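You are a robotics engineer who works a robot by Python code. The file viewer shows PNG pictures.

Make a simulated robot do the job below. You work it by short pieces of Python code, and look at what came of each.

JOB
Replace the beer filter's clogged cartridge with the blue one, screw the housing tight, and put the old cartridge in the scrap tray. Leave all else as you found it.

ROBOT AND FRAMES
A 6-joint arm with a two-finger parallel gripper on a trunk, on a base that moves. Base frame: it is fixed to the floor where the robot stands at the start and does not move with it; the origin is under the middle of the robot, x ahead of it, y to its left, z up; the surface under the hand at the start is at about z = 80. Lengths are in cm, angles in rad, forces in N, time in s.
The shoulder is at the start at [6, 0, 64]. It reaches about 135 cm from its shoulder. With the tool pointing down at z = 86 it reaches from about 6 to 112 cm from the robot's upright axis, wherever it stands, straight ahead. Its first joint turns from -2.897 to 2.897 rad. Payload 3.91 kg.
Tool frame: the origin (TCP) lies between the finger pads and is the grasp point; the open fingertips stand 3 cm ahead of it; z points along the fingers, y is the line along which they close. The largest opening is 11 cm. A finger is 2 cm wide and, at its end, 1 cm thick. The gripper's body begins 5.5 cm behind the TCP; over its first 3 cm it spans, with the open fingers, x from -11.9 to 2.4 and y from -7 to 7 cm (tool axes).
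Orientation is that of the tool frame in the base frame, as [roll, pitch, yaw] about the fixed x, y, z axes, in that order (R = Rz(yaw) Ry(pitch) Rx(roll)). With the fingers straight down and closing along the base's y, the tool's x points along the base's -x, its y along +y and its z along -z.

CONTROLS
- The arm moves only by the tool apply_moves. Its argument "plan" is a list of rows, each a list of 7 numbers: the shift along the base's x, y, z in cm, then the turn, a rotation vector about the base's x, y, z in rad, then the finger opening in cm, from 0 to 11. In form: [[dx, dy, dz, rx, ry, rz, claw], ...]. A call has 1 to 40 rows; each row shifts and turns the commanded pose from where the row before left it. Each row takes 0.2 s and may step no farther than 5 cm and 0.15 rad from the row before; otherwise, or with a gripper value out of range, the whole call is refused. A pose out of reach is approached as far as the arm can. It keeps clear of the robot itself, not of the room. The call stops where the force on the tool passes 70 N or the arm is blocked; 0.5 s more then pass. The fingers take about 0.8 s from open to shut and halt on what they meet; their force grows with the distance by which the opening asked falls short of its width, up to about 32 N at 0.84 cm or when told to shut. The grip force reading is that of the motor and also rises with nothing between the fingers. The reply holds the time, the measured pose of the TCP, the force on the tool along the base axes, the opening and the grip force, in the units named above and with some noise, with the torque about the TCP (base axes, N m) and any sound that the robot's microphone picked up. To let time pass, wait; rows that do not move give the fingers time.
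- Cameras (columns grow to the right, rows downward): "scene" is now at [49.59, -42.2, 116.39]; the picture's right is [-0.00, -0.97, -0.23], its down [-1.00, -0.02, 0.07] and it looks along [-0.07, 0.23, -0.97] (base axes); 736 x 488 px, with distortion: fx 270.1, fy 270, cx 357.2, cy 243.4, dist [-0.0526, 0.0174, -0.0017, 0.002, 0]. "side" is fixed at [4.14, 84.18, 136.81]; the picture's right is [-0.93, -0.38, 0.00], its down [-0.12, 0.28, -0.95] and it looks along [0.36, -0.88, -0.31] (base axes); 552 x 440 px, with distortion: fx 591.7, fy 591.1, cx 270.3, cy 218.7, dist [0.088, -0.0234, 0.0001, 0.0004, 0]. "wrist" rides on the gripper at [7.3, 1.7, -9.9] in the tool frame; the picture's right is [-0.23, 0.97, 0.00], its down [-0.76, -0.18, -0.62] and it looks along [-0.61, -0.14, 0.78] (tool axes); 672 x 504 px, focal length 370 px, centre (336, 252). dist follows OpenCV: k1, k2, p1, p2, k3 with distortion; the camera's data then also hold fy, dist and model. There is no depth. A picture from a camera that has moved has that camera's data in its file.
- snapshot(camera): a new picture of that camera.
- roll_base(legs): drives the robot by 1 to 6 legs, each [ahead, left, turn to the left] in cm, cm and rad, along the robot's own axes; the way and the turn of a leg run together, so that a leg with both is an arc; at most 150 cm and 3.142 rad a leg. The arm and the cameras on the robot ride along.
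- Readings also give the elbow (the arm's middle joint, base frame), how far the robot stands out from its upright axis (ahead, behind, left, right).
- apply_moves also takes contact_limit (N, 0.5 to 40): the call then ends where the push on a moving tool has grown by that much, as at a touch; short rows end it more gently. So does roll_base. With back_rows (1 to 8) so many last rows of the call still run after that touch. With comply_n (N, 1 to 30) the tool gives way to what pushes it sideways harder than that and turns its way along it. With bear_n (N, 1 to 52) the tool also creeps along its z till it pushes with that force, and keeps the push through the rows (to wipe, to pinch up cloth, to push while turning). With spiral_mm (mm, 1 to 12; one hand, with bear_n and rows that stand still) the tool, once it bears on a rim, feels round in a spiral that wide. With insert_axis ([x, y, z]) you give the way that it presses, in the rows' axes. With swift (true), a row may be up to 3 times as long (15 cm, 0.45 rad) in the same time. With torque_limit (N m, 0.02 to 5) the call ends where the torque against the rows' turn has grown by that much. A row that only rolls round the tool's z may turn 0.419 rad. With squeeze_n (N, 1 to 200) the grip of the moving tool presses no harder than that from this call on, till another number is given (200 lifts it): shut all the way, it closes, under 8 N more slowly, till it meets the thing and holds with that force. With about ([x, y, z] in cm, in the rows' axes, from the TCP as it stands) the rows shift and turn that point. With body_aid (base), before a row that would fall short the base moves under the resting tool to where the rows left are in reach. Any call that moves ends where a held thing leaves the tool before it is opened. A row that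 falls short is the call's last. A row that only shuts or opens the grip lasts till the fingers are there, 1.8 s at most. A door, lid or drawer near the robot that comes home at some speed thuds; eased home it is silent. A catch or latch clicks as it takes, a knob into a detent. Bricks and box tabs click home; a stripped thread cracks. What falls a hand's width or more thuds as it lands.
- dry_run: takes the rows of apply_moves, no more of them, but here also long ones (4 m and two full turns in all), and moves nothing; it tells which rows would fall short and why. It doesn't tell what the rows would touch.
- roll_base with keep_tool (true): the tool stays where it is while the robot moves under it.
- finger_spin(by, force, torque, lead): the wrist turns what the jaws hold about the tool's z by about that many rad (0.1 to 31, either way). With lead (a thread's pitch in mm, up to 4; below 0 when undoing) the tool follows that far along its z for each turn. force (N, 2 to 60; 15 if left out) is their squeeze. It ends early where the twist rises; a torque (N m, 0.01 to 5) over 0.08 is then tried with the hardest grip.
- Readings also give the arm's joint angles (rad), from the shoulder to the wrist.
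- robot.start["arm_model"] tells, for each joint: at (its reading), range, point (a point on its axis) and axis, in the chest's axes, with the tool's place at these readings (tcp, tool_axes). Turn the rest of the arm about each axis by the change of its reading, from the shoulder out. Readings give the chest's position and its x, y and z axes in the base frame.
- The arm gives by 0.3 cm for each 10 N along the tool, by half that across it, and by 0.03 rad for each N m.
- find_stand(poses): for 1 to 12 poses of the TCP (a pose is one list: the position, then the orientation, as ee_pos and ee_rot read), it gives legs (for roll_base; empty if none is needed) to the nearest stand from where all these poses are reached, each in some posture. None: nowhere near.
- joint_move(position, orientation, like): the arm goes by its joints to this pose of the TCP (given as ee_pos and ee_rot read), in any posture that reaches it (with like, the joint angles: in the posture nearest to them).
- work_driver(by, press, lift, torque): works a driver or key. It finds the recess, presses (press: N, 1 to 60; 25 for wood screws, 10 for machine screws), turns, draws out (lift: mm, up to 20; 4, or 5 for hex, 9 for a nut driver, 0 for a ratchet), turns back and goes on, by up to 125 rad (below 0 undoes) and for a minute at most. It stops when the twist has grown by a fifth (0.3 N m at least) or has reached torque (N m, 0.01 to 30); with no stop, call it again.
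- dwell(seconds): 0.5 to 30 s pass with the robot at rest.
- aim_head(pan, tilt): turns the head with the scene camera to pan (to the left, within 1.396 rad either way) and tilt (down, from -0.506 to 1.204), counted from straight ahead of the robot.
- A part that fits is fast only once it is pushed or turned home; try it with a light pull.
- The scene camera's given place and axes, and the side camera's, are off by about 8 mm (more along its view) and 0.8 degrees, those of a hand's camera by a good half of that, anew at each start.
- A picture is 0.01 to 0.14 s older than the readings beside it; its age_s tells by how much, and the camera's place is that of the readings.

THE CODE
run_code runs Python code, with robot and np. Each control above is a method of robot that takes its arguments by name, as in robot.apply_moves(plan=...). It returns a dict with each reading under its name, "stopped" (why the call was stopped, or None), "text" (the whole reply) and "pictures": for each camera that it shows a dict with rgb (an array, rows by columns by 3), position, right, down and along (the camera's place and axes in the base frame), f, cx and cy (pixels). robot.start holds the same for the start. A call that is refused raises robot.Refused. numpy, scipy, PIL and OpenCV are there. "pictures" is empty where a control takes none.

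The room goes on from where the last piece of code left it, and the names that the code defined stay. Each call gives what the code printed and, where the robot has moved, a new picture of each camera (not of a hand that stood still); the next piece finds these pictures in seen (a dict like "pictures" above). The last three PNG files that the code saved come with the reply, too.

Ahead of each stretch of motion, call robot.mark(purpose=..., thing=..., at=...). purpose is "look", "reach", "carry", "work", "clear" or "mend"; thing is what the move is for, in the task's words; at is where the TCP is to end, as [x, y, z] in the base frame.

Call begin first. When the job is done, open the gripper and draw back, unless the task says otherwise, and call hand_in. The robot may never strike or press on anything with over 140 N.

Request:
begin()

```text
The code runs in /workdir/runs/start0.
clock: 0.0
ee_pos: [39.3, -44.57, 113.39]
ee_rot: [-3.141, 0.0, -3.141]
ft_force: [0.5, 0.1, 0.5]
moment: [-0.03, 0.01, -0.02]
width: 11.01
grasp_force: 0.0
joint angles: [0.93, -0.054, 0.0, 1.515, 0.0, 1.679, -0.93]
elbow: [7.03, -1.0, 123.51]
robot x, y, heading: [0.2, -0.2, 0.0]
stands out: [51.6, 30.5, 30.5, 51.5]
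chest position: [6.21, -0.26, 63.92]
chest axes: [[1.0, 0.0, -0.002], [0.0, 1.0, 0.0014], [0.002, -0.0014, 1.0]]
head pan, tilt: [0.23, 0.072]
at 0 s; pictures: scene, wrist, side
```

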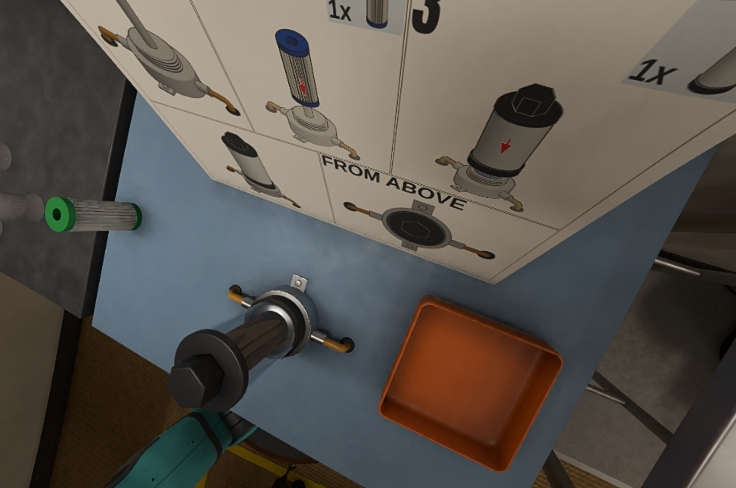

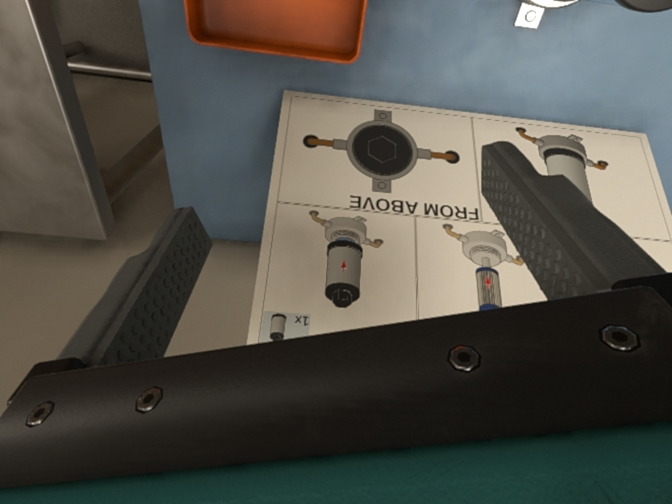

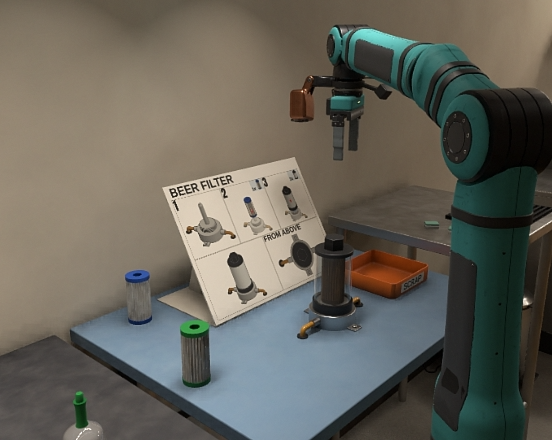

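```python
from PIL import Image
import cv2, json
print(robot.start.keys())
for k,v in robot.start.items():
    if k not in('pictures','text'): print(k,v)
P=robot.start['pictures']
for k,p in P.items():
    print(k,{a:(b if a!='rgb' else b.shape) for a,b in p.items()})
def crop(p,box,s,name):
    im=Image.fromarray(p['rgb'] if isinstance(p,dict) else p).crop(box)
    im=im.resize((im.width*s,im.height*s),Image.BICUBIC); im.save(name)
crop(P['side'],(150,140,450,360),4,'a.png')
crop(P['scene'],(140,240,400,440),5,'b.png')
crop(P['side'],(90,240,290,440),5,'c.png')
```

```text
dict_keys(['stopped', 'text', 'clock', 'ee_pos', 'ee_rot', 'ft_force', 'moment', 'width', 'grasp_force', 'joint angles', 'elbow', 'robot x, y, heading', 'stands out', 'chest position', 'chest axes', 'head pan, tilt', 'pictures', 'arm_model'])
stopped None
clock 0.0
ee_pos [39.3, -44.57, 113.39]
ee_rot [-3.141, 0.0, -3.141]
ft_force [0.5, 0.1, 0.5]
moment [-0.03, 0.01, -0.02]
width 11.01
grasp_force 0.0
joint angles [0.93, -0.054, 0.0, 1.515, 0.0, 1.679, -0.93]
elbow [7.03, -1.0, 123.51]
robot x, y, heading [0.2, -0.2, 0.0]
stands out [51.6, 30.5, 30.5, 51.5]
chest position [6.21, -0.26, 63.92]
chest axes [[1.0, 0.0, -0.002], [0.0, 1.0, 0.0014], [0.002, -0.0014, 1.0]]
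head pan, tilt [0.23, 0.072]
arm_model {'at': [0.93009, -0.05358, 0.0, 1.51477, 0.00052, 1.67918, -0.93009], 'range': [[-2.86234, 2.86234], [-1.46608, 2.05949], [0.0, 0.0], [0.03491, 2.56563], [-2.86234, 2.86234], [-2.00713, 2.00713], [-3.00197, 3.00197]], 'point': [[-0.1, 0.07, -14.94], [-0.13, 0.09, 0.06], [-0.73, 0.88, 17.82], [0.61, -0.98, 59.51], [10.7, -14.52, 66.06], [32.8, -44.17, 70.22], [32.82, -44.18, 63.22]], 'axis': [[0.002, -0.0014, -1.0], [0.8017, 0.5977, 0.0008], [0.0, 0.0, 0.0], [0.8017, 0.5977, 0.0008], [0.5939, -0.7968, 0.1117], [0.8017, 0.5977, 0.0013], [0.0031, -0.002, -1.0]], 'slides': [False, False, False, False, False, False, False], 'tcp': [32.86, -44.21, 49.72], 'tool_axes': [[-1.0, 0.0, -0.0031], [0.0, 1.0, -0.002], [0.0031, -0.002, -1.0]]}
scene {'position': array([ 49.59, -42.2 , 116.39]), 'right': array([-2.000e-04, -9.732e-01, -2.298e-01]), 'down': array([-0.9973, -0.0166,  0.0712]), 'along': array([-0.0732,  0.2292, -0.9706]), 'f': 270.1, 'cx': 357.2, 'cy': 243.4, 'fy': 270.0, 'dist': array([-0.0526,  0.0174, -0.0017,  0.002 ,  0.    ]), 'model': 'radial', 'age_s': 0.028, 'rgb': (488, 736, 3)}
wrist {'position': array([ 31.88, -42.71, 123.23]), 'right': array([2.268e-01, 9.739e-01, 6.000e-04]), 'down': array([ 0.7631, -0.1781,  0.6212]), 'along': array([ 0.6051, -0.1405, -0.7837]), 'f': 370.3, 'cx': 336.0, 'cy': 252.0, 'age_s': 0.042, 'rgb': (504, 672, 3)}
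side {'position': array([  4.14,  84.18, 136.81]), 'right': array([-0.9251, -0.3798,  0.    ]), 'down': array([-0.116 ,  0.2826, -0.9522]), 'along': array([ 0.3616, -0.8808, -0.3055]), 'f': 591.7, 'cx': 270.3, 'cy': 218.7, 'fy': 591.1, 'dist': array([ 0.088 , -0.0234,  0.0001,  0.0004,  0.    ]), 'model': 'radial', 'age_s': 0.023, 'rgb': (440, 552, 3)}
at 0 s; pictures: a.png, b.png, c.png
```

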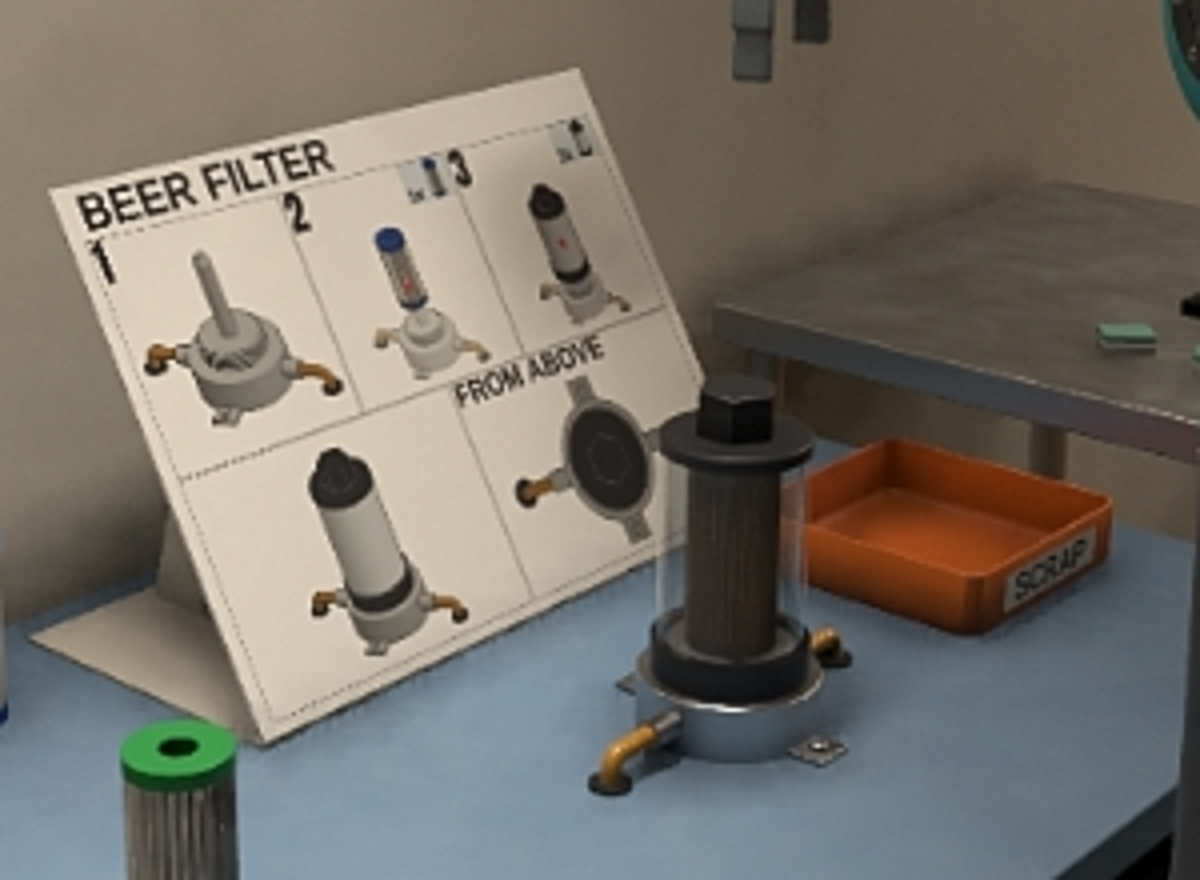

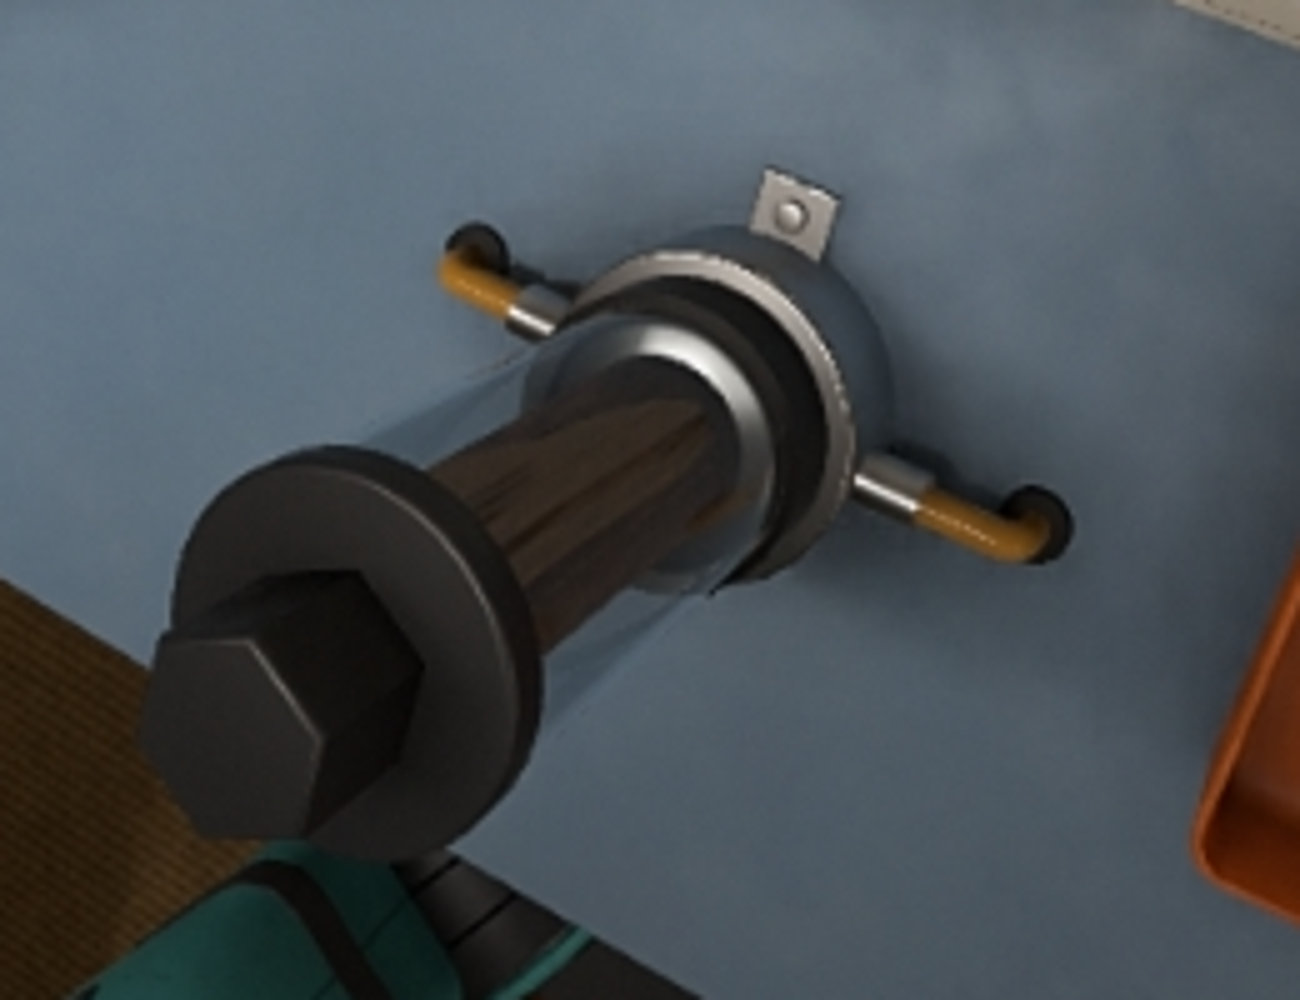

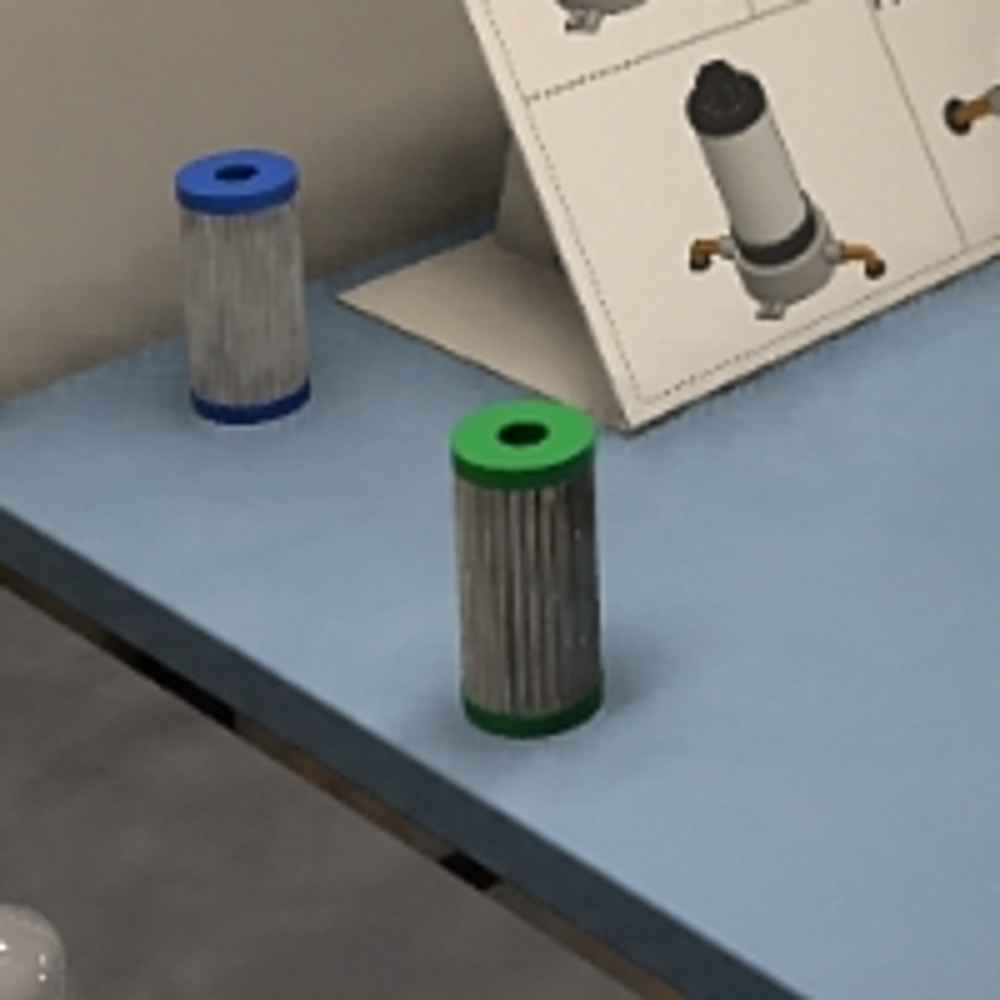

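```python
def ray(p,u,v):
    K=np.array([[p['f'],0,p['cx']],[0,p.get('fy',p['f']),p['cy']],[0,0,1.]])
    d=np.array(p.get('dist',np.zeros(5)),float)
    x,y=cv2.undistortPointsIter(np.array([[[u,v]]],float),K,d,None,None,(3,100,1e-9))[0,0]
    r=x*np.array(p['right'])+y*np.array(p['down'])+np.array(p['along'])
    return np.array(p['position'],float),r/np.linalg.norm(r)
def proj(p,X):
    X=np.atleast_2d(np.array(X,float))-p['position']
    Xc=np.stack([X@p['right'],X@p['down'],X@p['along']],1)
    K=np.array([[p['f'],0,p['cx']],[0,p.get('fy',p['f']),p['cy']],[0,0,1.]])
    d=np.array(p.get('dist',np.zeros(5)),float)
    return cv2.projectPoints(Xc,np.zeros(3),np.zeros(3),K,d)[0][:,0]
def onz(p,u,v,z):
    o,r=ray(p,u,v); return o+r*(z-o[2])/r[2]
def tri(*obs):
    A=np.zeros((3,3));b=np.zeros(3);R=[]
    for p,u,v in obs:
        o,r=ray(p,u,v);M=np.eye(3)-np.outer(r,r);A+=M;b+=M@o;R.append((o,M))
    X=np.linalg.solve(A,b)
    return X.round(2),[round(float(np.linalg.norm(M@(X-o))),2) for o,M in R]
S,W,D=P['scene'],P['wrist'],P['side']
print('hex top',tri((S,140+230/5,240+738/5),(D,150+736/4,140+386/4)))
print('green top',tri((S,57,214),(D,90+522/5,240+433/5)))
print('pipe foot L',tri((S,140+477/5,240+252/5),(D,150+610/4,140+785/4)))
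print('pipe foot R',tri((S,140+1035/5,240+523/5),(D,150+832/4,140+657/4)))
print('card corner L',tri((S,213,180),(D,150+264/4,140+743/4),(W,646,133)))
print('card corner R',tri((S,493,284),(W,284,90)))
print('tab',tri((S,140+790/5,240+214/5),(W,530,16)))
print('blue bottom',onz(D,90+251/5,240+400/5,80),'green bottom',onz(D,90+533/5,240+705/5,80))
print(proj(D,[robot.start['ee_pos'],S['position'],W['position']]))
crop(P['side'],(270,10,430,170),6,'a.png')
crop(P['scene'],(0,0,736,488),2,'b.png')
crop(P['wrist'],(0,0,672,504),2,'c.png')
```

```text
hex top (array([ 34.44, -21.82,  97.9 ]), [0.28, 0.28])
green top (array([50.18,  7.36, 90.04]), [0.93, 0.93])
pipe foot L (array([ 38.17, -13.44,  79.61]), [0.68, 0.68])
pipe foot R (array([ 31.41, -31.95,  79.29]), [0.29, 0.29])
card corner L (array([ 55.79, -10.65,  80.15]), [0.77, 0.93, 0.17])
card corner R (array([ 41.84, -51.18,  79.48]), [0.2, 0.2])
tab (array([ 40.71, -24.62,  79.66]), [0.22, 0.22])
blue bottom [70.2252689  -6.89787994 80.        ] green bottom [48.82510514  8.07516458 80.        ]
[[343.21828079 137.90231556]
 [296.66077018 123.43067419]
 [376.86517113  95.1845115 ]]
at 0 s; pictures: a.png, b.png, c.png
```

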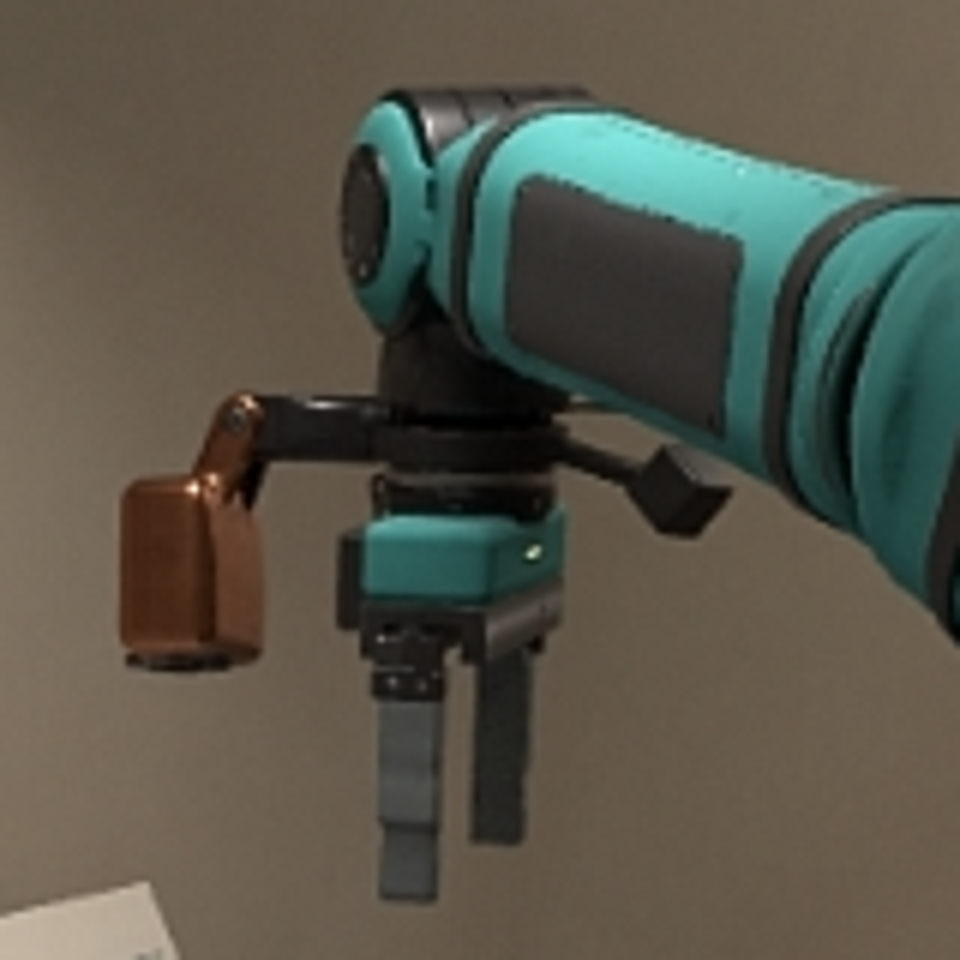

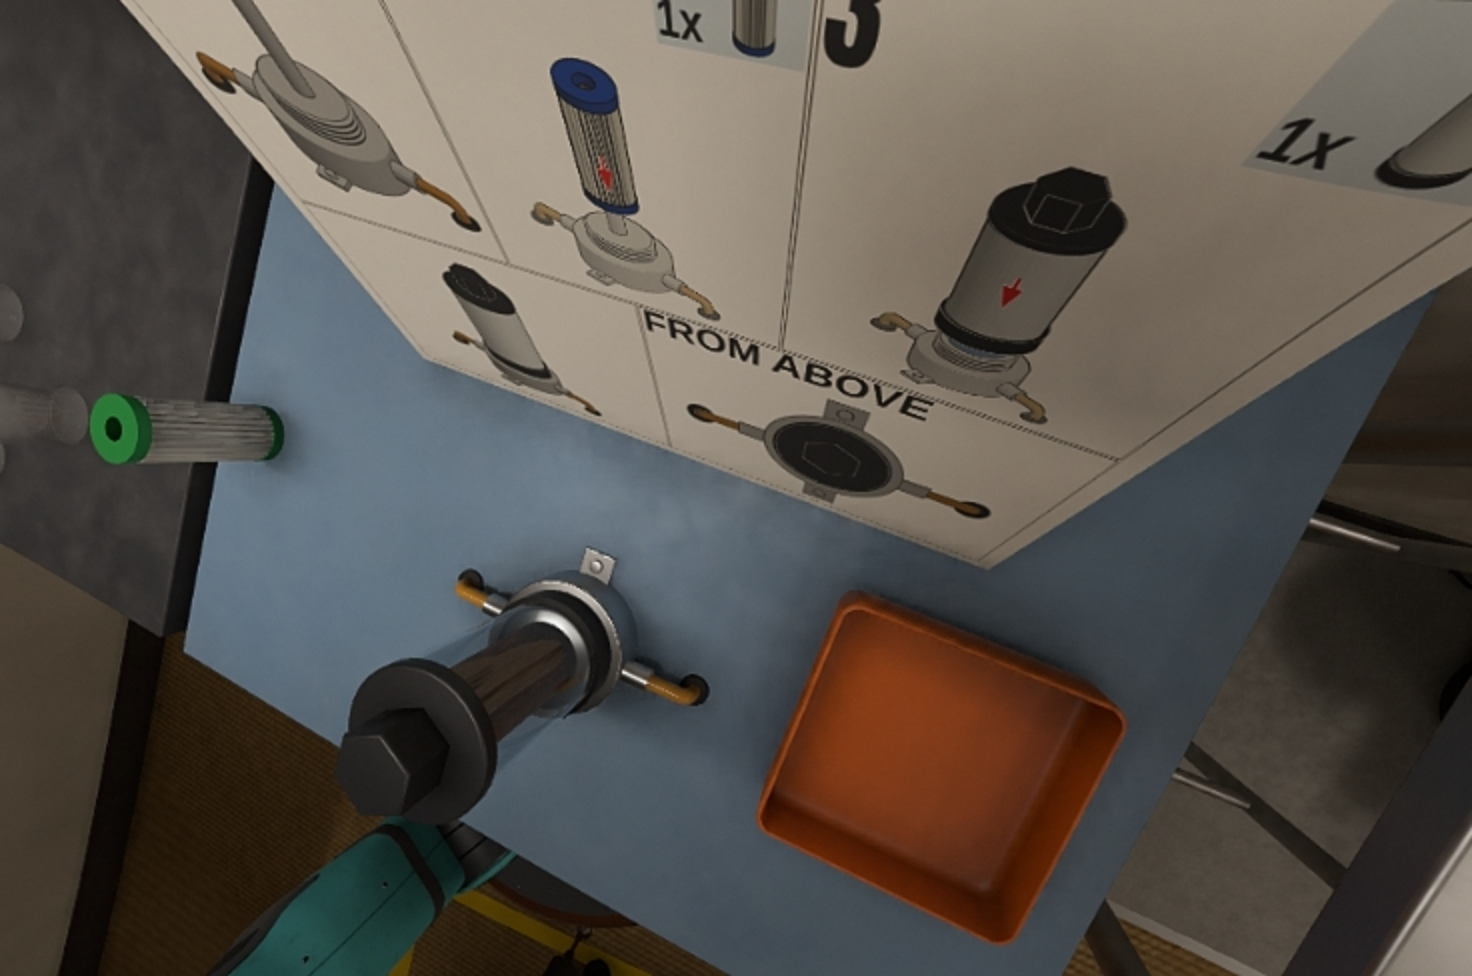

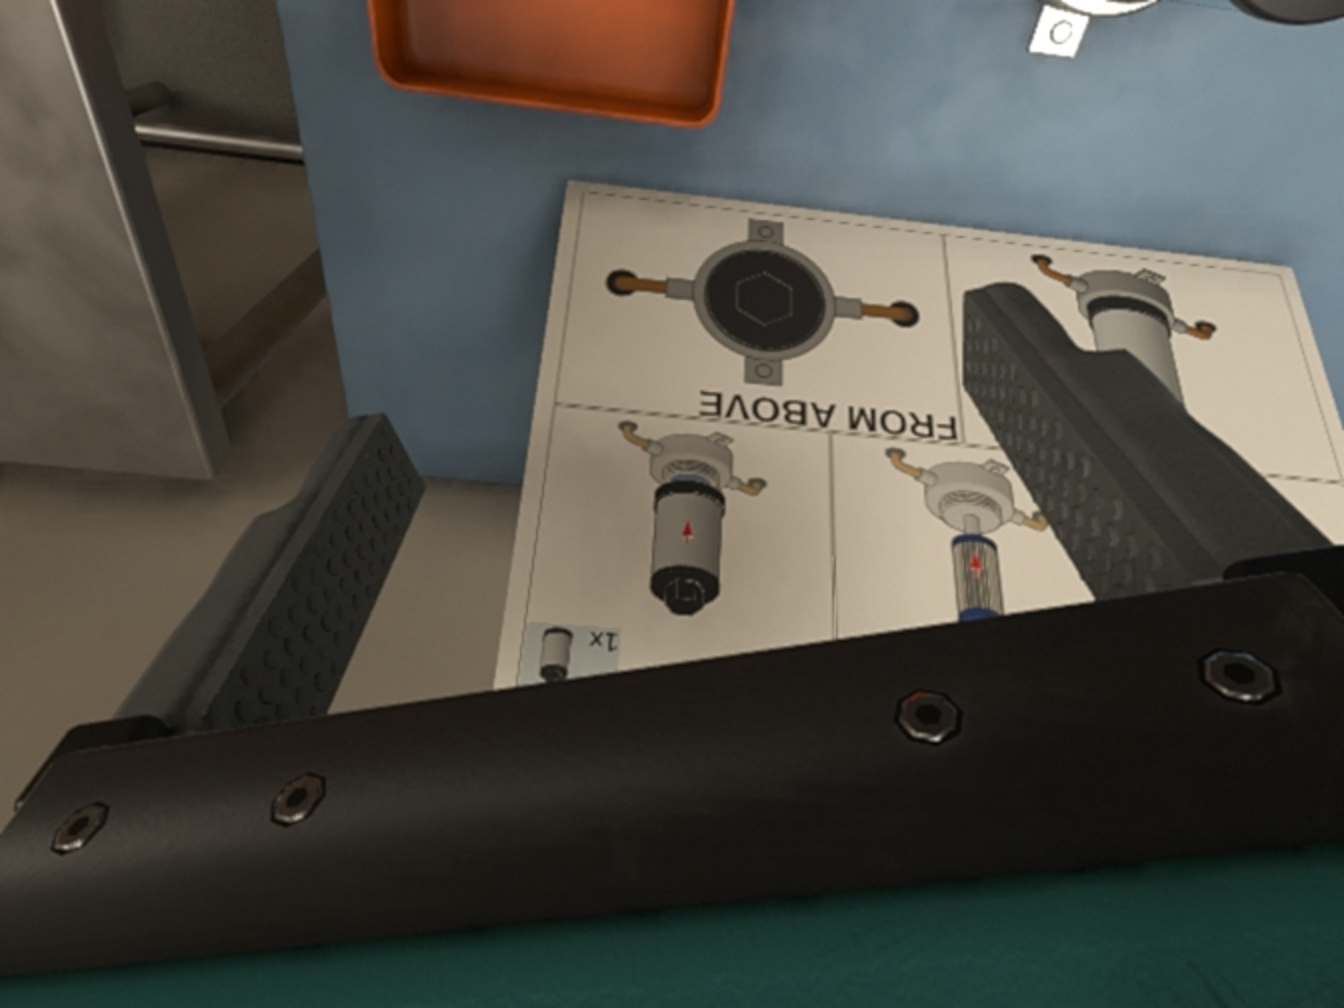

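```python
def cp(x0,y0,s): return lambda X,Y:(x0+(X+.5)/s-.5,y0+(Y+.5)/s-.5)
c=cp(140,240,5)
H=np.array([onz(S,*c(*q),97.9) for q in [(248,638),(322,738),(305,835),(203,838),(138,738),(160,640)]])
m=H.mean(0);print(m);d=H-m;print(np.hypot(d[:,0],d[:,1]),np.degrees(np.arctan2(d[:,1],d[:,0])))
c=cp(150,140,4)
# heights along the filter axis from the side camera
def zat(p,u,v,xy):
    o,r=ray(p,u,v);t=((np.array(xy)-o[:2])@r[:2])/(r[:2]@r[:2]);return o+t*r
for n,q in dict(hextopL=(698,388),hextopR=(775,386),capL=(660,430),capR=(812,430),ringtopL=(651,633),ringtopR=(810,630),basetopL=(637,668),basetopR=(825,668),basebotL=(637,722)).items():
    print(n,zat(D,*c(*q),(34.6,-22.4)).round(2))
c2=cp(0,0,2)
for q in [(855,588),(1130,715),(1005,948),(755,825)]: print('tray',onz(S,*c2(*q),84).round(1))
for q in [(895,440),(1112,500),(978,578)]: print('tray side',onz(D,*c(*q),84).round(1))
# card top-left corner: in vertical plane through left edge
o,r=ray(D,*c(50,188));n=np.array([.326,.945,0]);t=((np.array([55.8,-10.65,80])-o)@n)/(r@n);print('card TL',o+t*r)
o,r=ray(D,*c(578,68));t=((np.array([41.8,-51.2,80])-o)@n)/(r@n);print('card TR',o+t*r)
c3=cp(90,240,5)
print('blue top',onz(D,*c3(237,173),90),zat(D,*c3(237,173),(70.2,-6.9)),zat(D,*c3(175,178),(70.2,-6.9)),zat(D,*c3(299,170),(70.2,-6.9)))
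print('green top',onz(D,*c3(522,433),90),zat(D,*c3(522,433),(48.8,8)))
print('card foot',onz(D,*c3(335,297),80))
for q in [(185,652),(275,180),(720,975)]: print('table',onz(S,*c2(*q),79.7).round(1))
```

```text
[ 34.77987529 -21.7294548   97.9       ]
[2.11113899 2.14091105 2.2434668  2.23550956 2.15924845 2.19201121] [ -17.11889676  -80.20987768 -135.20389804  159.96566117   99.64071066
   40.28291521]
hextopL [ 36.2  -21.92  97.69]
hextopR [ 32.58 -22.94  97.95]
capL [ 37.93 -21.34  95.43]
capR [ 30.74 -23.35  95.76]
ringtopL [ 38.13 -21.26  84.36]
ringtopR [ 30.42 -23.42  84.99]
basetopL [ 38.77 -21.03  82.38]
basetopR [ 29.6  -23.58  82.96]
basebotL [ 38.72 -21.05  79.31]
tray [ 41.3 -43.1  84. ]
tray [ 34.9 -58.   84. ]
tray [ 19.6 -52.4  84. ]
tray [ 25.2 -37.2  84. ]
tray side [ 33.1 -54.4  84. ]
tray side [ 19.2 -49.5  84. ]
tray side [ 24.2 -35.3  84. ]
card TL [ 68.51790161 -15.0373396  106.33390807]
card TR [ 55.01822364 -55.75993747 105.72751148]
blue top [70.37713637 -7.105859   90.        ] [70.21818857 -6.88680235 90.11232892] [72.11294554 -5.44926238 90.16844412] [68.24546363 -8.25550149 90.01252281]
green top [49.13443061  7.70311609 90.        ] [48.91868107  8.06982485 90.22445524]
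card foot [ 72.54448487 -16.54459057  80.        ]
table [29.3 20.9 79.7]
table [72.7  5.6 79.7]
table [  8.7 -33.9  79.7]
at 0 s; pictures: none, as the robot has not moved
```

```python
from scipy.spatial.transform import Rotation as Rot
from scipy.interpolate import PchipInterpolator
last=robot.start
LOG=[]   # (tag, readings, pictures)
LOG.append(('start',last,P))
def Rdown(psi): return Rot.from_euler('z',psi)*Rot.from_matrix(np.diag([-1.,1,-1]))
def Rnow(r=None): return Rot.from_euler('xyz',(r or last)['ee_rot'])
def psi_now(r=None):
    y=Rnow(r).as_matrix()[:,1];return np.arctan2(-y[0],y[1])
def show(r):
    print({k:r[k] for k in ('stopped','clock','ee_pos','ee_rot','ft_force','moment','width','grasp_force','joint angles') if k in r},'psi',round(np.degrees(psi_now(r)),1))
def path_rows(wps,dpsi=0.,claw=None,v=4.,w=0.13,level=True,c0=None,nmin=2):
    p0=np.array(last['ee_pos'],float);pts=np.array([p0]+[np.array(q,float) for q in wps])
    s=np.r_[0,np.cumsum(np.maximum(np.linalg.norm(np.diff(pts,axis=0),axis=1),1e-6))]
    f=PchipInterpolator(s/s[-1],pts,axis=0)
    tt=np.linspace(0,1,400);q=f(tt);L=np.r_[0,np.cumsum(np.linalg.norm(np.diff(q,axis=0),axis=1))]+tt*1e-6
    n=nmin
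    while True:
        k=np.arange(n)+.5;wt=np.minimum(1,np.minimum(k,n-k)/2.);wt/=wt.sum()
        if wt.max()*L[-1]<=v and wt.max()*abs(dpsi)<=w:break
        n+=1
    u=np.r_[0,np.cumsum(wt)];X=f(np.interp(u*L[-1],L,tt))
    R0=Rnow();ps=psi_now();tilt=(Rdown(ps)*R0.inv()).as_rotvec() if level else np.zeros(3)
    if np.linalg.norm(tilt)<0.003: tilt=np.zeros(3)
    Rs=[Rot.from_euler('z',dpsi*a)*Rot.from_rotvec(tilt*a)*R0 for a in u]
    c0=claw if c0 is None else c0
    return [[*map(float,X[i+1]-X[i]),*map(float,(Rs[i+1]*Rs[i].inv()).as_rotvec()),float(np.clip(c0+(claw-c0)*min(1,u[i+1]*1.3),0,11))] for i in range(n)]
def do(rows,tag='',**kw):
    global last
    r=robot.apply_moves(plan=rows,**kw);last=r;show(r)
    extra=[l for l in r['text'].split('\n') if not any(l.startswith(k) for k in ('clock','ee_','ft_','moment','width','grasp_f','joint ang','elbow','robot x','stands','chest','head pan'))]
    if extra: print(extra)
    LOG.append((tag,r,r['pictures']));return r
robot.mark(purpose='reach',thing="filter housing's knob",at=[34.6,-22.3,99])
rows=path_rows([(34.6,-22.3,108)],dpsi=np.radians(-19),claw=6.5,c0=11)
print(len(rows))
r=do(rows,'above')
print(r['pictures'].keys())
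```

```text
8
{'stopped': None, 'clock': 3.0, 'ee_pos': [34.54, -22.22, 108.05], 'ee_rot': [-3.138, 0.003, 2.811], 'ft_force': [0.7, -0.4, 1.0], 'moment': [0.03, 0.0, 0.04], 'width': 6.55, 'grasp_force': 0.1, 'joint angles': [0.661, -0.393, 0.0, 1.899, -0.002, 1.632, -0.33]} psi -18.9
["joints allow a turn about the tool's z of: [3.316, -2.618]"]
dict_keys([])
at 3 s; pictures: scene, wrist, side
```

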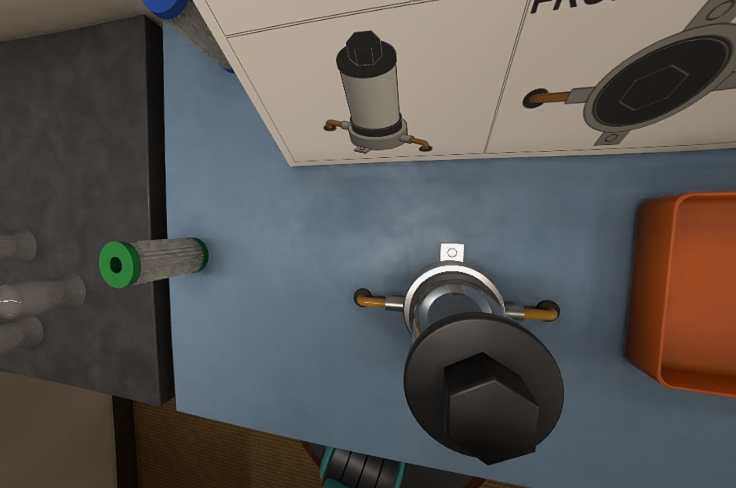

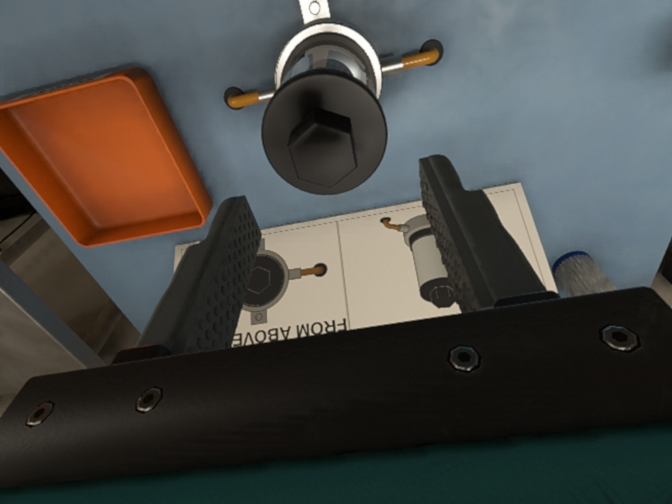

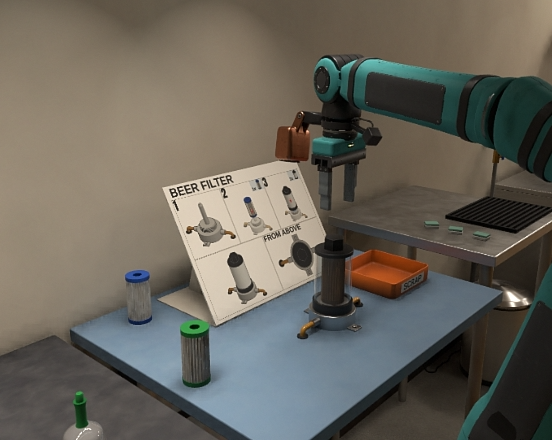

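```python
V={'start':(robot.start,P),'above':(last,dict(seen))}
S1,W1,D1=seen['scene'],seen['wrist'],seen['side']
def cropg(p,box,s,name,g=0.6):
    a=(255*(p['rgb']/255.)**g).astype(np.uint8);crop(a,box,s,name)
cropg(S1,(340,230,580,480),5,'a.png');cropg(W1,(215,0,455,210),5,'b.png');cropg(D1,(280,150,390,350),6,'c.png')
```

```text
at 3 s; pictures: a.png, b.png, c.png
```

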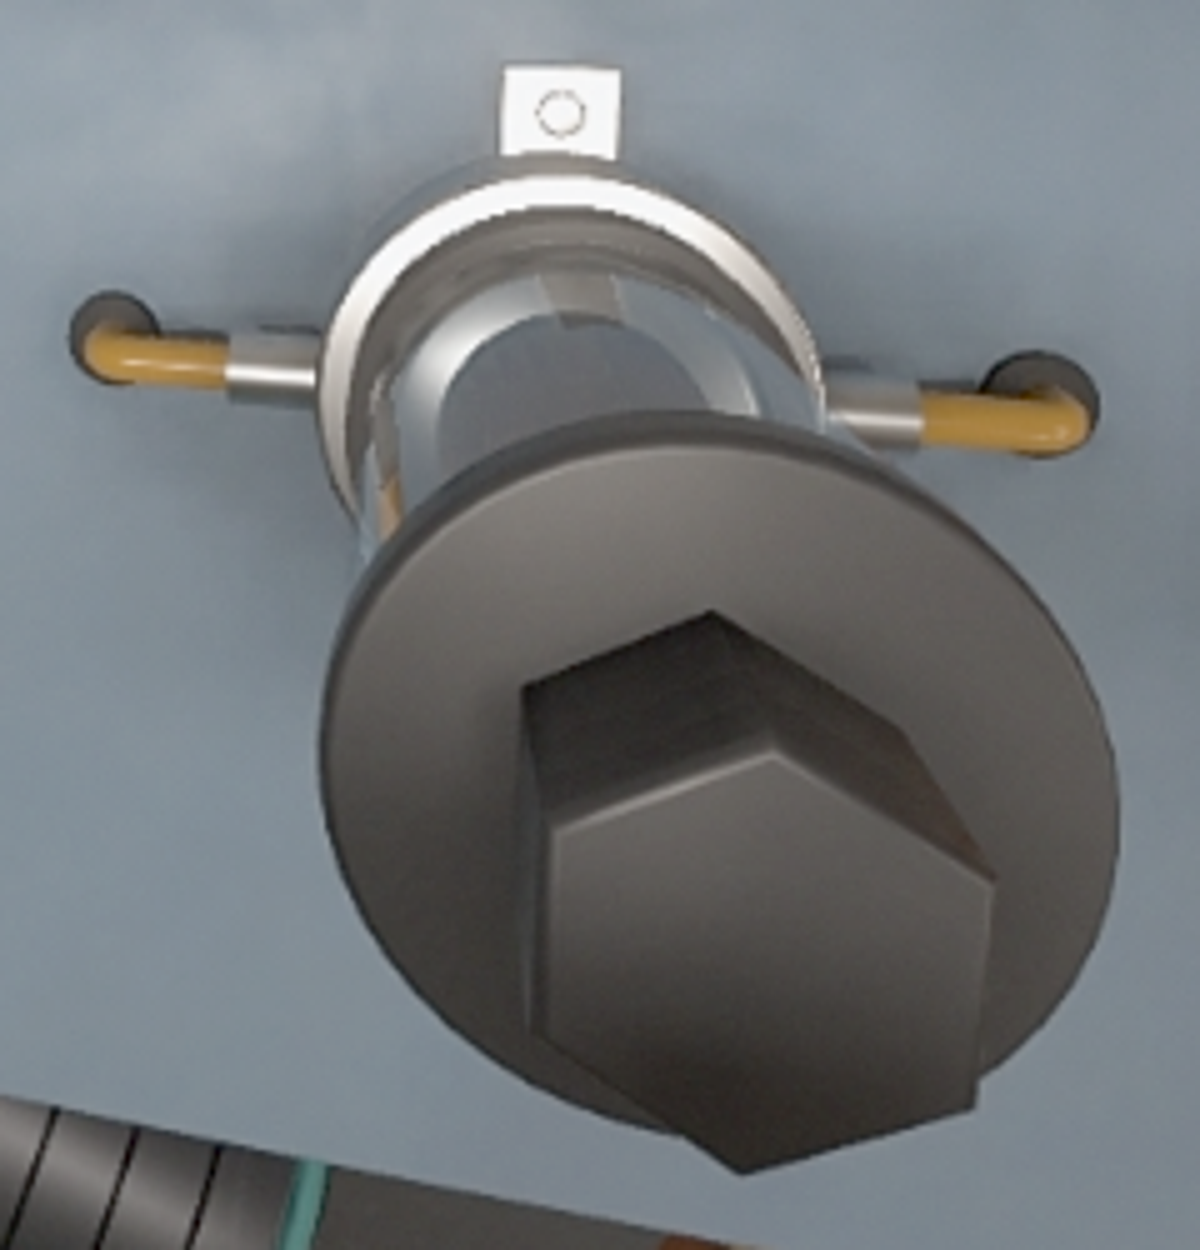

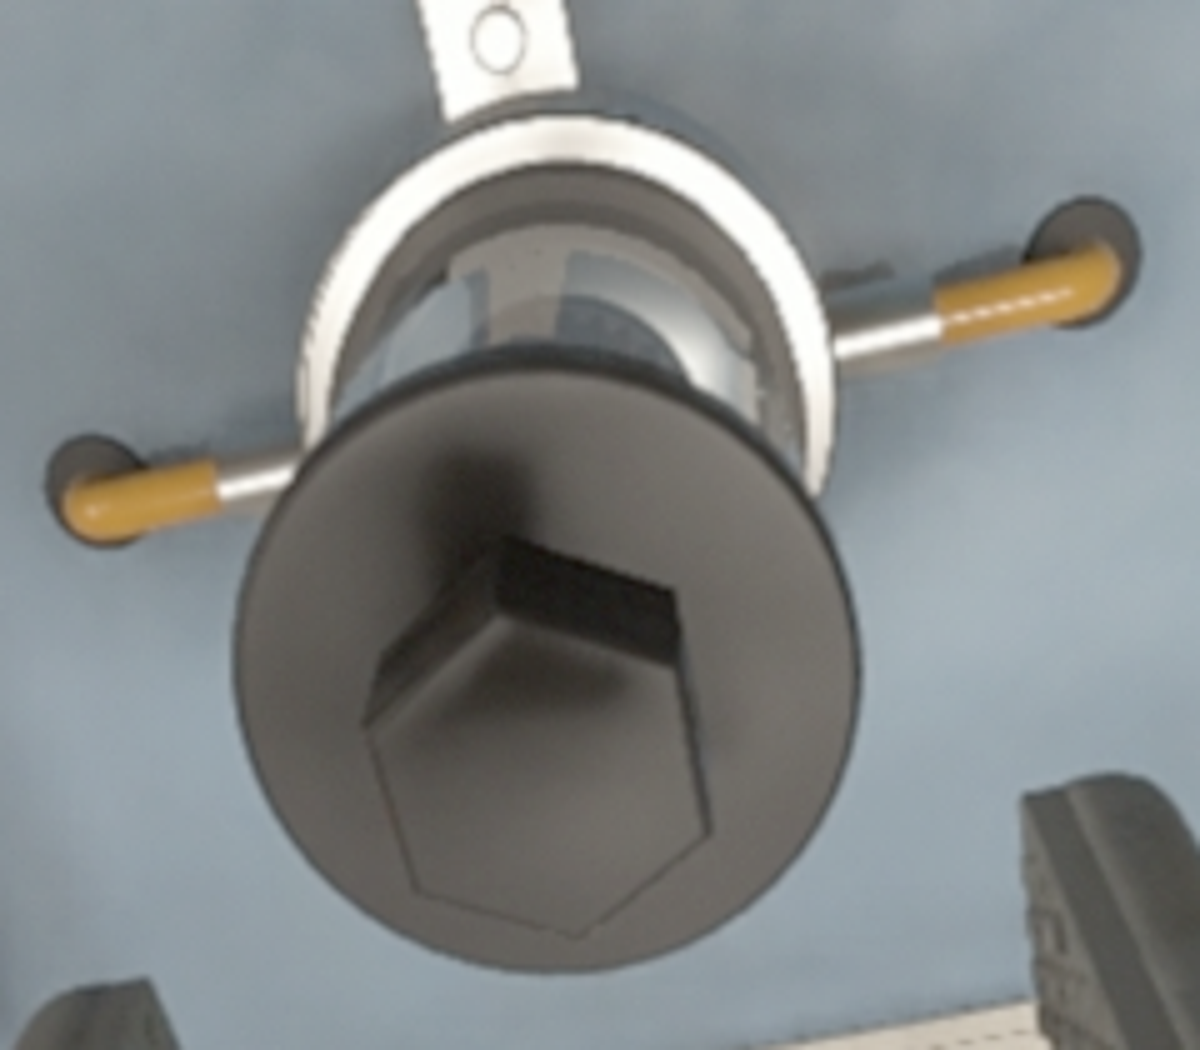

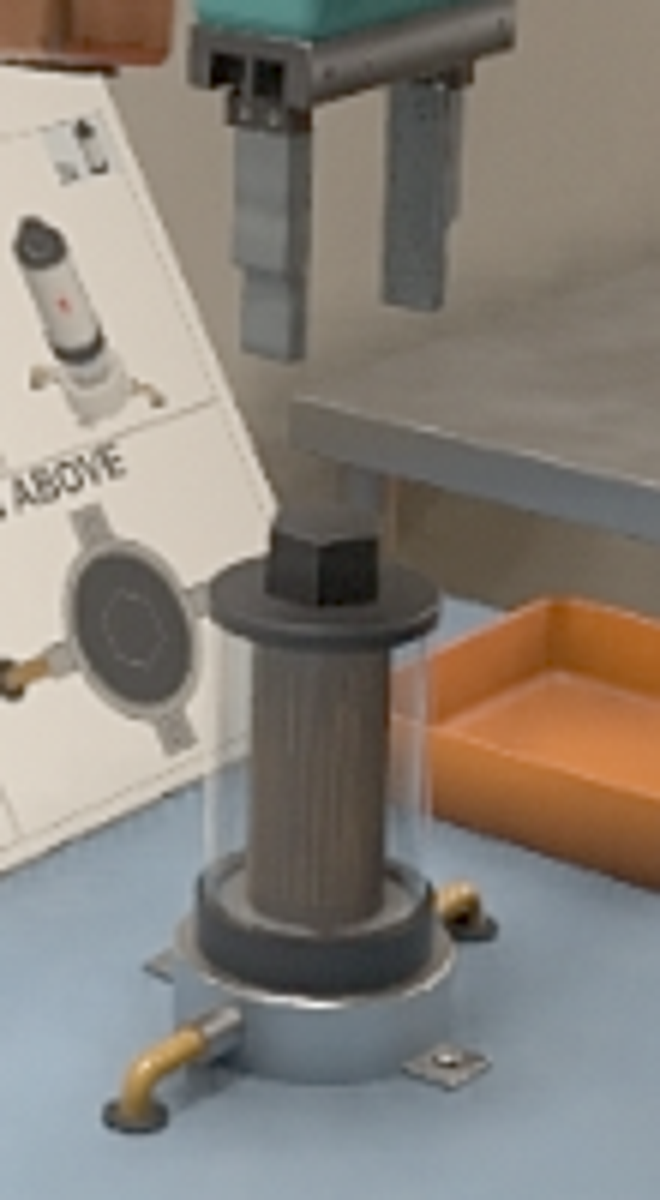

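```python
from scipy.optimize import least_squares
OBS=[]  # (view, cam, name, u, v, sigma)
def add(view,cam,c,d,sg=0.7):
    for n,q in d.items(): OBS.append((view,cam,n,*c(*q),sg))
I=lambda u,v:(u,v)
# hex vertices h0 at about -19 deg, counted counter-clockwise
add('start','scene',cp(140,240,5),dict(h0=(248,638),h5=(322,738),h4=(305,835),h3=(203,838),h2=(138,738),h1=(160,640),b0=(358,570),b5=(424,665),fL=(477,252),fR=(1035,523),tabF=(790,214)))
add('start','scene',cp(0,0,2),dict(cL=(426,359),cR=(987,568),green=(114,428)),1.)
add('start','wrist',cp(0,0,2),dict(cL=(1293,267),cR=(568,180),tabF=(1061,32),tipNp=(384,414),tipNm=(425,483),tipPp=(964,291),tipPm=(964,385)),1.)
add('above','scene',cp(340,230,5),dict(h0=(773,750),h5=(996,882),h4=(975,1107),h3=(745,1176),h2=(535,1030),h1=(552,828),b0=(712,609),b1=(521,688),b5=(900,724),fL=(114,336),fR=(1040,404),tabF=(561,113)))
add('above','scene',I,dict(cL=(291,165.5),green=(116,265)),1.)
add('above','wrist',cp(215,0,5),dict(h0=(577,938),h1=(712,832),h2=(681,665),h3=(500,610),h4=(364,728),h5=(415,890),b3=(503,533),b2=(675,590),b4=(379,657),fL=(1083,262),fR=(98,491),tabN=(498,40),tipNp=(150,979),tipPp=(1022,795)))
add('above','wrist',I,dict(cL=(521,182),cR=(175,244),tipNm=(262,232),tipPm=(421,201)),1.2)
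add('above','side',cp(280,150,6),dict(fL=(135,1113),fR=(468,927),tabN=(448,1057),hc=(324,522),tipPo=(270,360),tipNi=(411,307)))
add('start','side',cp(150,140,4),dict(cL=(264,743)),1.)
add('start','side',cp(90,240,5),dict(green=(522,433)))
add('start','side',cp(270,10,6),dict(tipPo=(406,901),tipNi=(496,843)))
def corr(p,e):
    A=np.stack([p['right'],p['down'],p['along']],1)
    U,_,Vt=np.linalg.svd(A);A=U@Vt
    B=A@Rot.from_rotvec(e[3:]).as_matrix()
    q=dict(p);q['position']=p['position']+A@e[:3];q['right'],q['down'],q['along']=B.T;return q
def ba(verbose=True):
    global E,PT,HX
    names=sorted({o[2] for o in OBS if not(o[2].startswith('tip') or (len(o[2])==2 and o[2][0] in 'hb'))})
    x0=[0]*18+[34.6,-22.3,97.8,95.5,2.1,np.radians(-19)]+[1,3,0]
    for n in names: x0+=list(tri(*[(V[o[0]][1][o[1]],o[3],o[4]) for o in OBS if o[2]==n])[0])
    def un(x):
        return dict(scene=x[:6],wrist=x[6:12],side=x[12:18]),x[18:24],x[24:27],{n:x[27+3*i:30+3*i] for i,n in enumerate(names)}
    def f(x):
        e,h,t,pt=un(x);res=[]
        for vw,cam,n,u,v,sg in OBS:
            r,ps=V[vw]
            if n.startswith('tip'):
                sgn=1 if n[3]=='P' else -1
                loc=[{'p':t[0],'m':-t[0]}.get(n[4],0),sgn*(r['width']/2+t[2]+(1 if n[4]=='o' else 0)),t[1]]
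                X=r['ee_pos']+Rnow(r).apply(loc)
            elif n=='hc':X=h[:3]
            elif n in pt:X=pt[n]
            else:
                a=h[5]+int(n[1])*np.pi/3;X=[h[0]+h[4]*np.cos(a),h[1]+h[4]*np.sin(a),h[2] if n[0]=='h' else h[3]]
            res+=list((proj(corr(ps[cam],e[cam]),X)[0]-(u,v))/sg)
        for cam,k in(('scene',1),('side',1),('wrist',.6)):
            res+=list(e[cam]/(k*np.array([.5,.5,.8,.009,.009,.009])))
        res+=list((t-[1,3,0])/.1)
        res+=list(((pt['fL']+pt['fR'])[:2]/2-h[:2])/.05)+[(pt['fL'][2]-pt['fR'][2])/.03]
        return np.array(res)
    s=least_squares(f,x0,loss='soft_l1',x_scale='jac');E,HX,t,PT=un(s.x)
    C=np.sqrt(np.diag(np.linalg.inv(s.jac.T@s.jac)))
    if verbose:
        print('rms',np.sqrt(np.mean(s.fun**2)));print({k:v.round(3) for k,v in E.items()});print('hex',HX.round(3),np.degrees(HX[5]),C[18:24].round(3),'tip',t.round(2));print({k:v.round(2) for k,v in PT.items()})
        print([(o[:3],s.fun[2*i:2*i+2].round(1)) for i,o in enumerate(OBS) if np.abs(s.fun[2*i:2*i+2]).max()>2])
ba()
def cam(name,pics=None): return corr((pics or seen)[name],E[name])
```

```text
rms 0.8054398072163419
{'scene': array([ 0.579,  0.448,  1.305, -0.005, -0.005, -0.003]), 'wrist': array([ 0.005,  0.158,  0.409,  0.004, -0.001, -0.005]), 'side': array([-0.241,  0.076,  1.014,  0.007, -0.002, -0.003])}
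hex [ 35.28  -23.588  98.17   95.818   2.034  -0.34 ] -19.491131274868245 [0.071 0.054 0.158 0.16  0.014 0.005] tip [0.92 2.98 0.09]
{'cL': array([ 55.62, -11.35,  80.49]), 'cR': array([ 41.68, -50.96,  80.35]), 'fL': array([ 38.51, -14.65,  80.18]), 'fR': array([ 32.06, -32.53,  80.18]), 'green': array([50.12,  6.43, 89.95]), 'tabF': array([ 40.51, -25.42,  80.44]), 'tabN': array([ 30.06, -21.76,  80.54])}
[(('start', 'wrist', 'tipNp'), array([-2. , -0.2])), (('start', 'wrist', 'tipNm'), array([-2.5,  1.8])), (('above', 'scene', 'h0'), array([ 0.2, -2.7])), (('above', 'wrist', 'tipNp'), array([ 2.4, -0.6]))]
at 3 s; pictures: none, as the robot has not moved
```

```python
robot.mark(purpose='reach',thing="filter housing's knob",at=[35.28,-23.59,99.2])
rows=path_rows([(35.24,-23.5,103.5),(35.28,-23.59,99.2)],dpsi=np.radians(-19.5)-psi_now(),claw=5.6,c0=6.5,v=2.5)
r=do(rows,'at knob')
```

```text
{'stopped': None, 'clock': 4.6, 'ee_pos': [35.15, -23.56, 99.2], 'ee_rot': [3.139, -0.003, 2.802], 'ft_force': [-0.1, -0.2, -0.4], 'moment': [-0.02, -0.01, -0.02], 'width': 5.65, 'grasp_force': 0.0, 'joint angles': [0.681, -0.374, 0.0, 2.047, 0.003, 1.471, -0.34]} psi -19.5
["joints allow a turn about the tool's z of: [3.316, -2.618]"]
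at 5 s; pictures: scene, wrist, side
```

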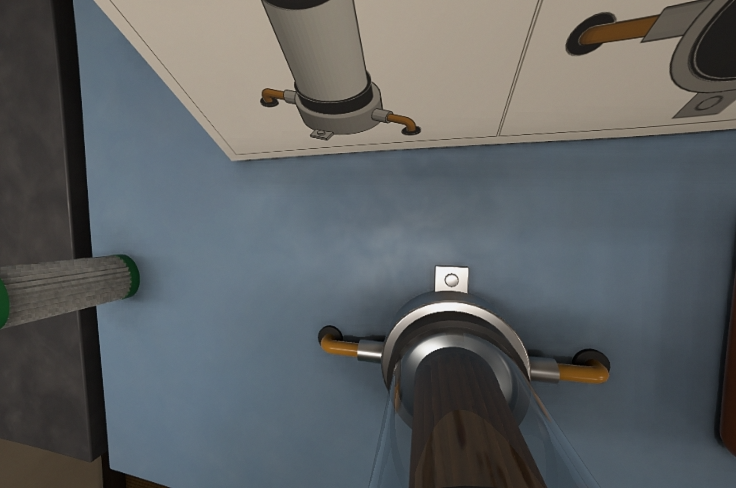

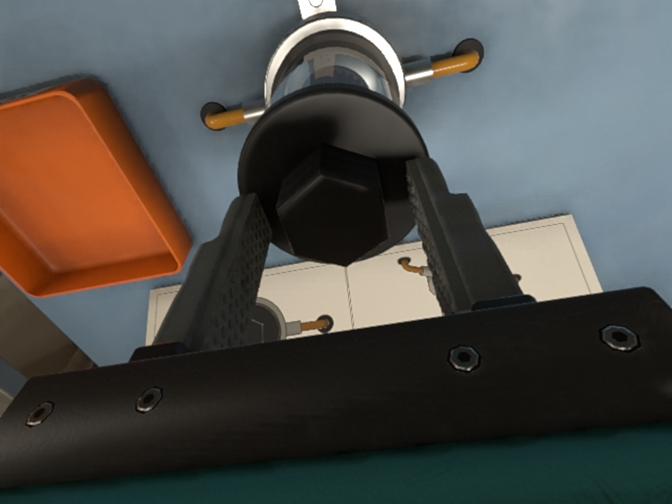

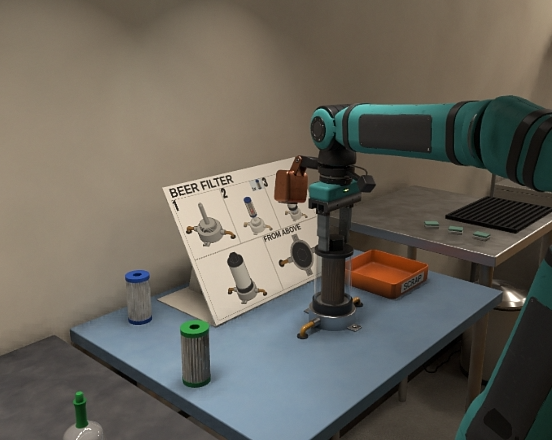

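```python
V['knob']=(last,dict(seen))
cropg(seen['wrist'],(190,0,500,280),4,'a.png',.5);cropg(seen['scene'],(300,250,630,420),4,'b.png');cropg(seen['side'],(280,180,390,350),6,'c.png')
```

```text
at 5 s; pictures: a.png, b.png, c.png
```

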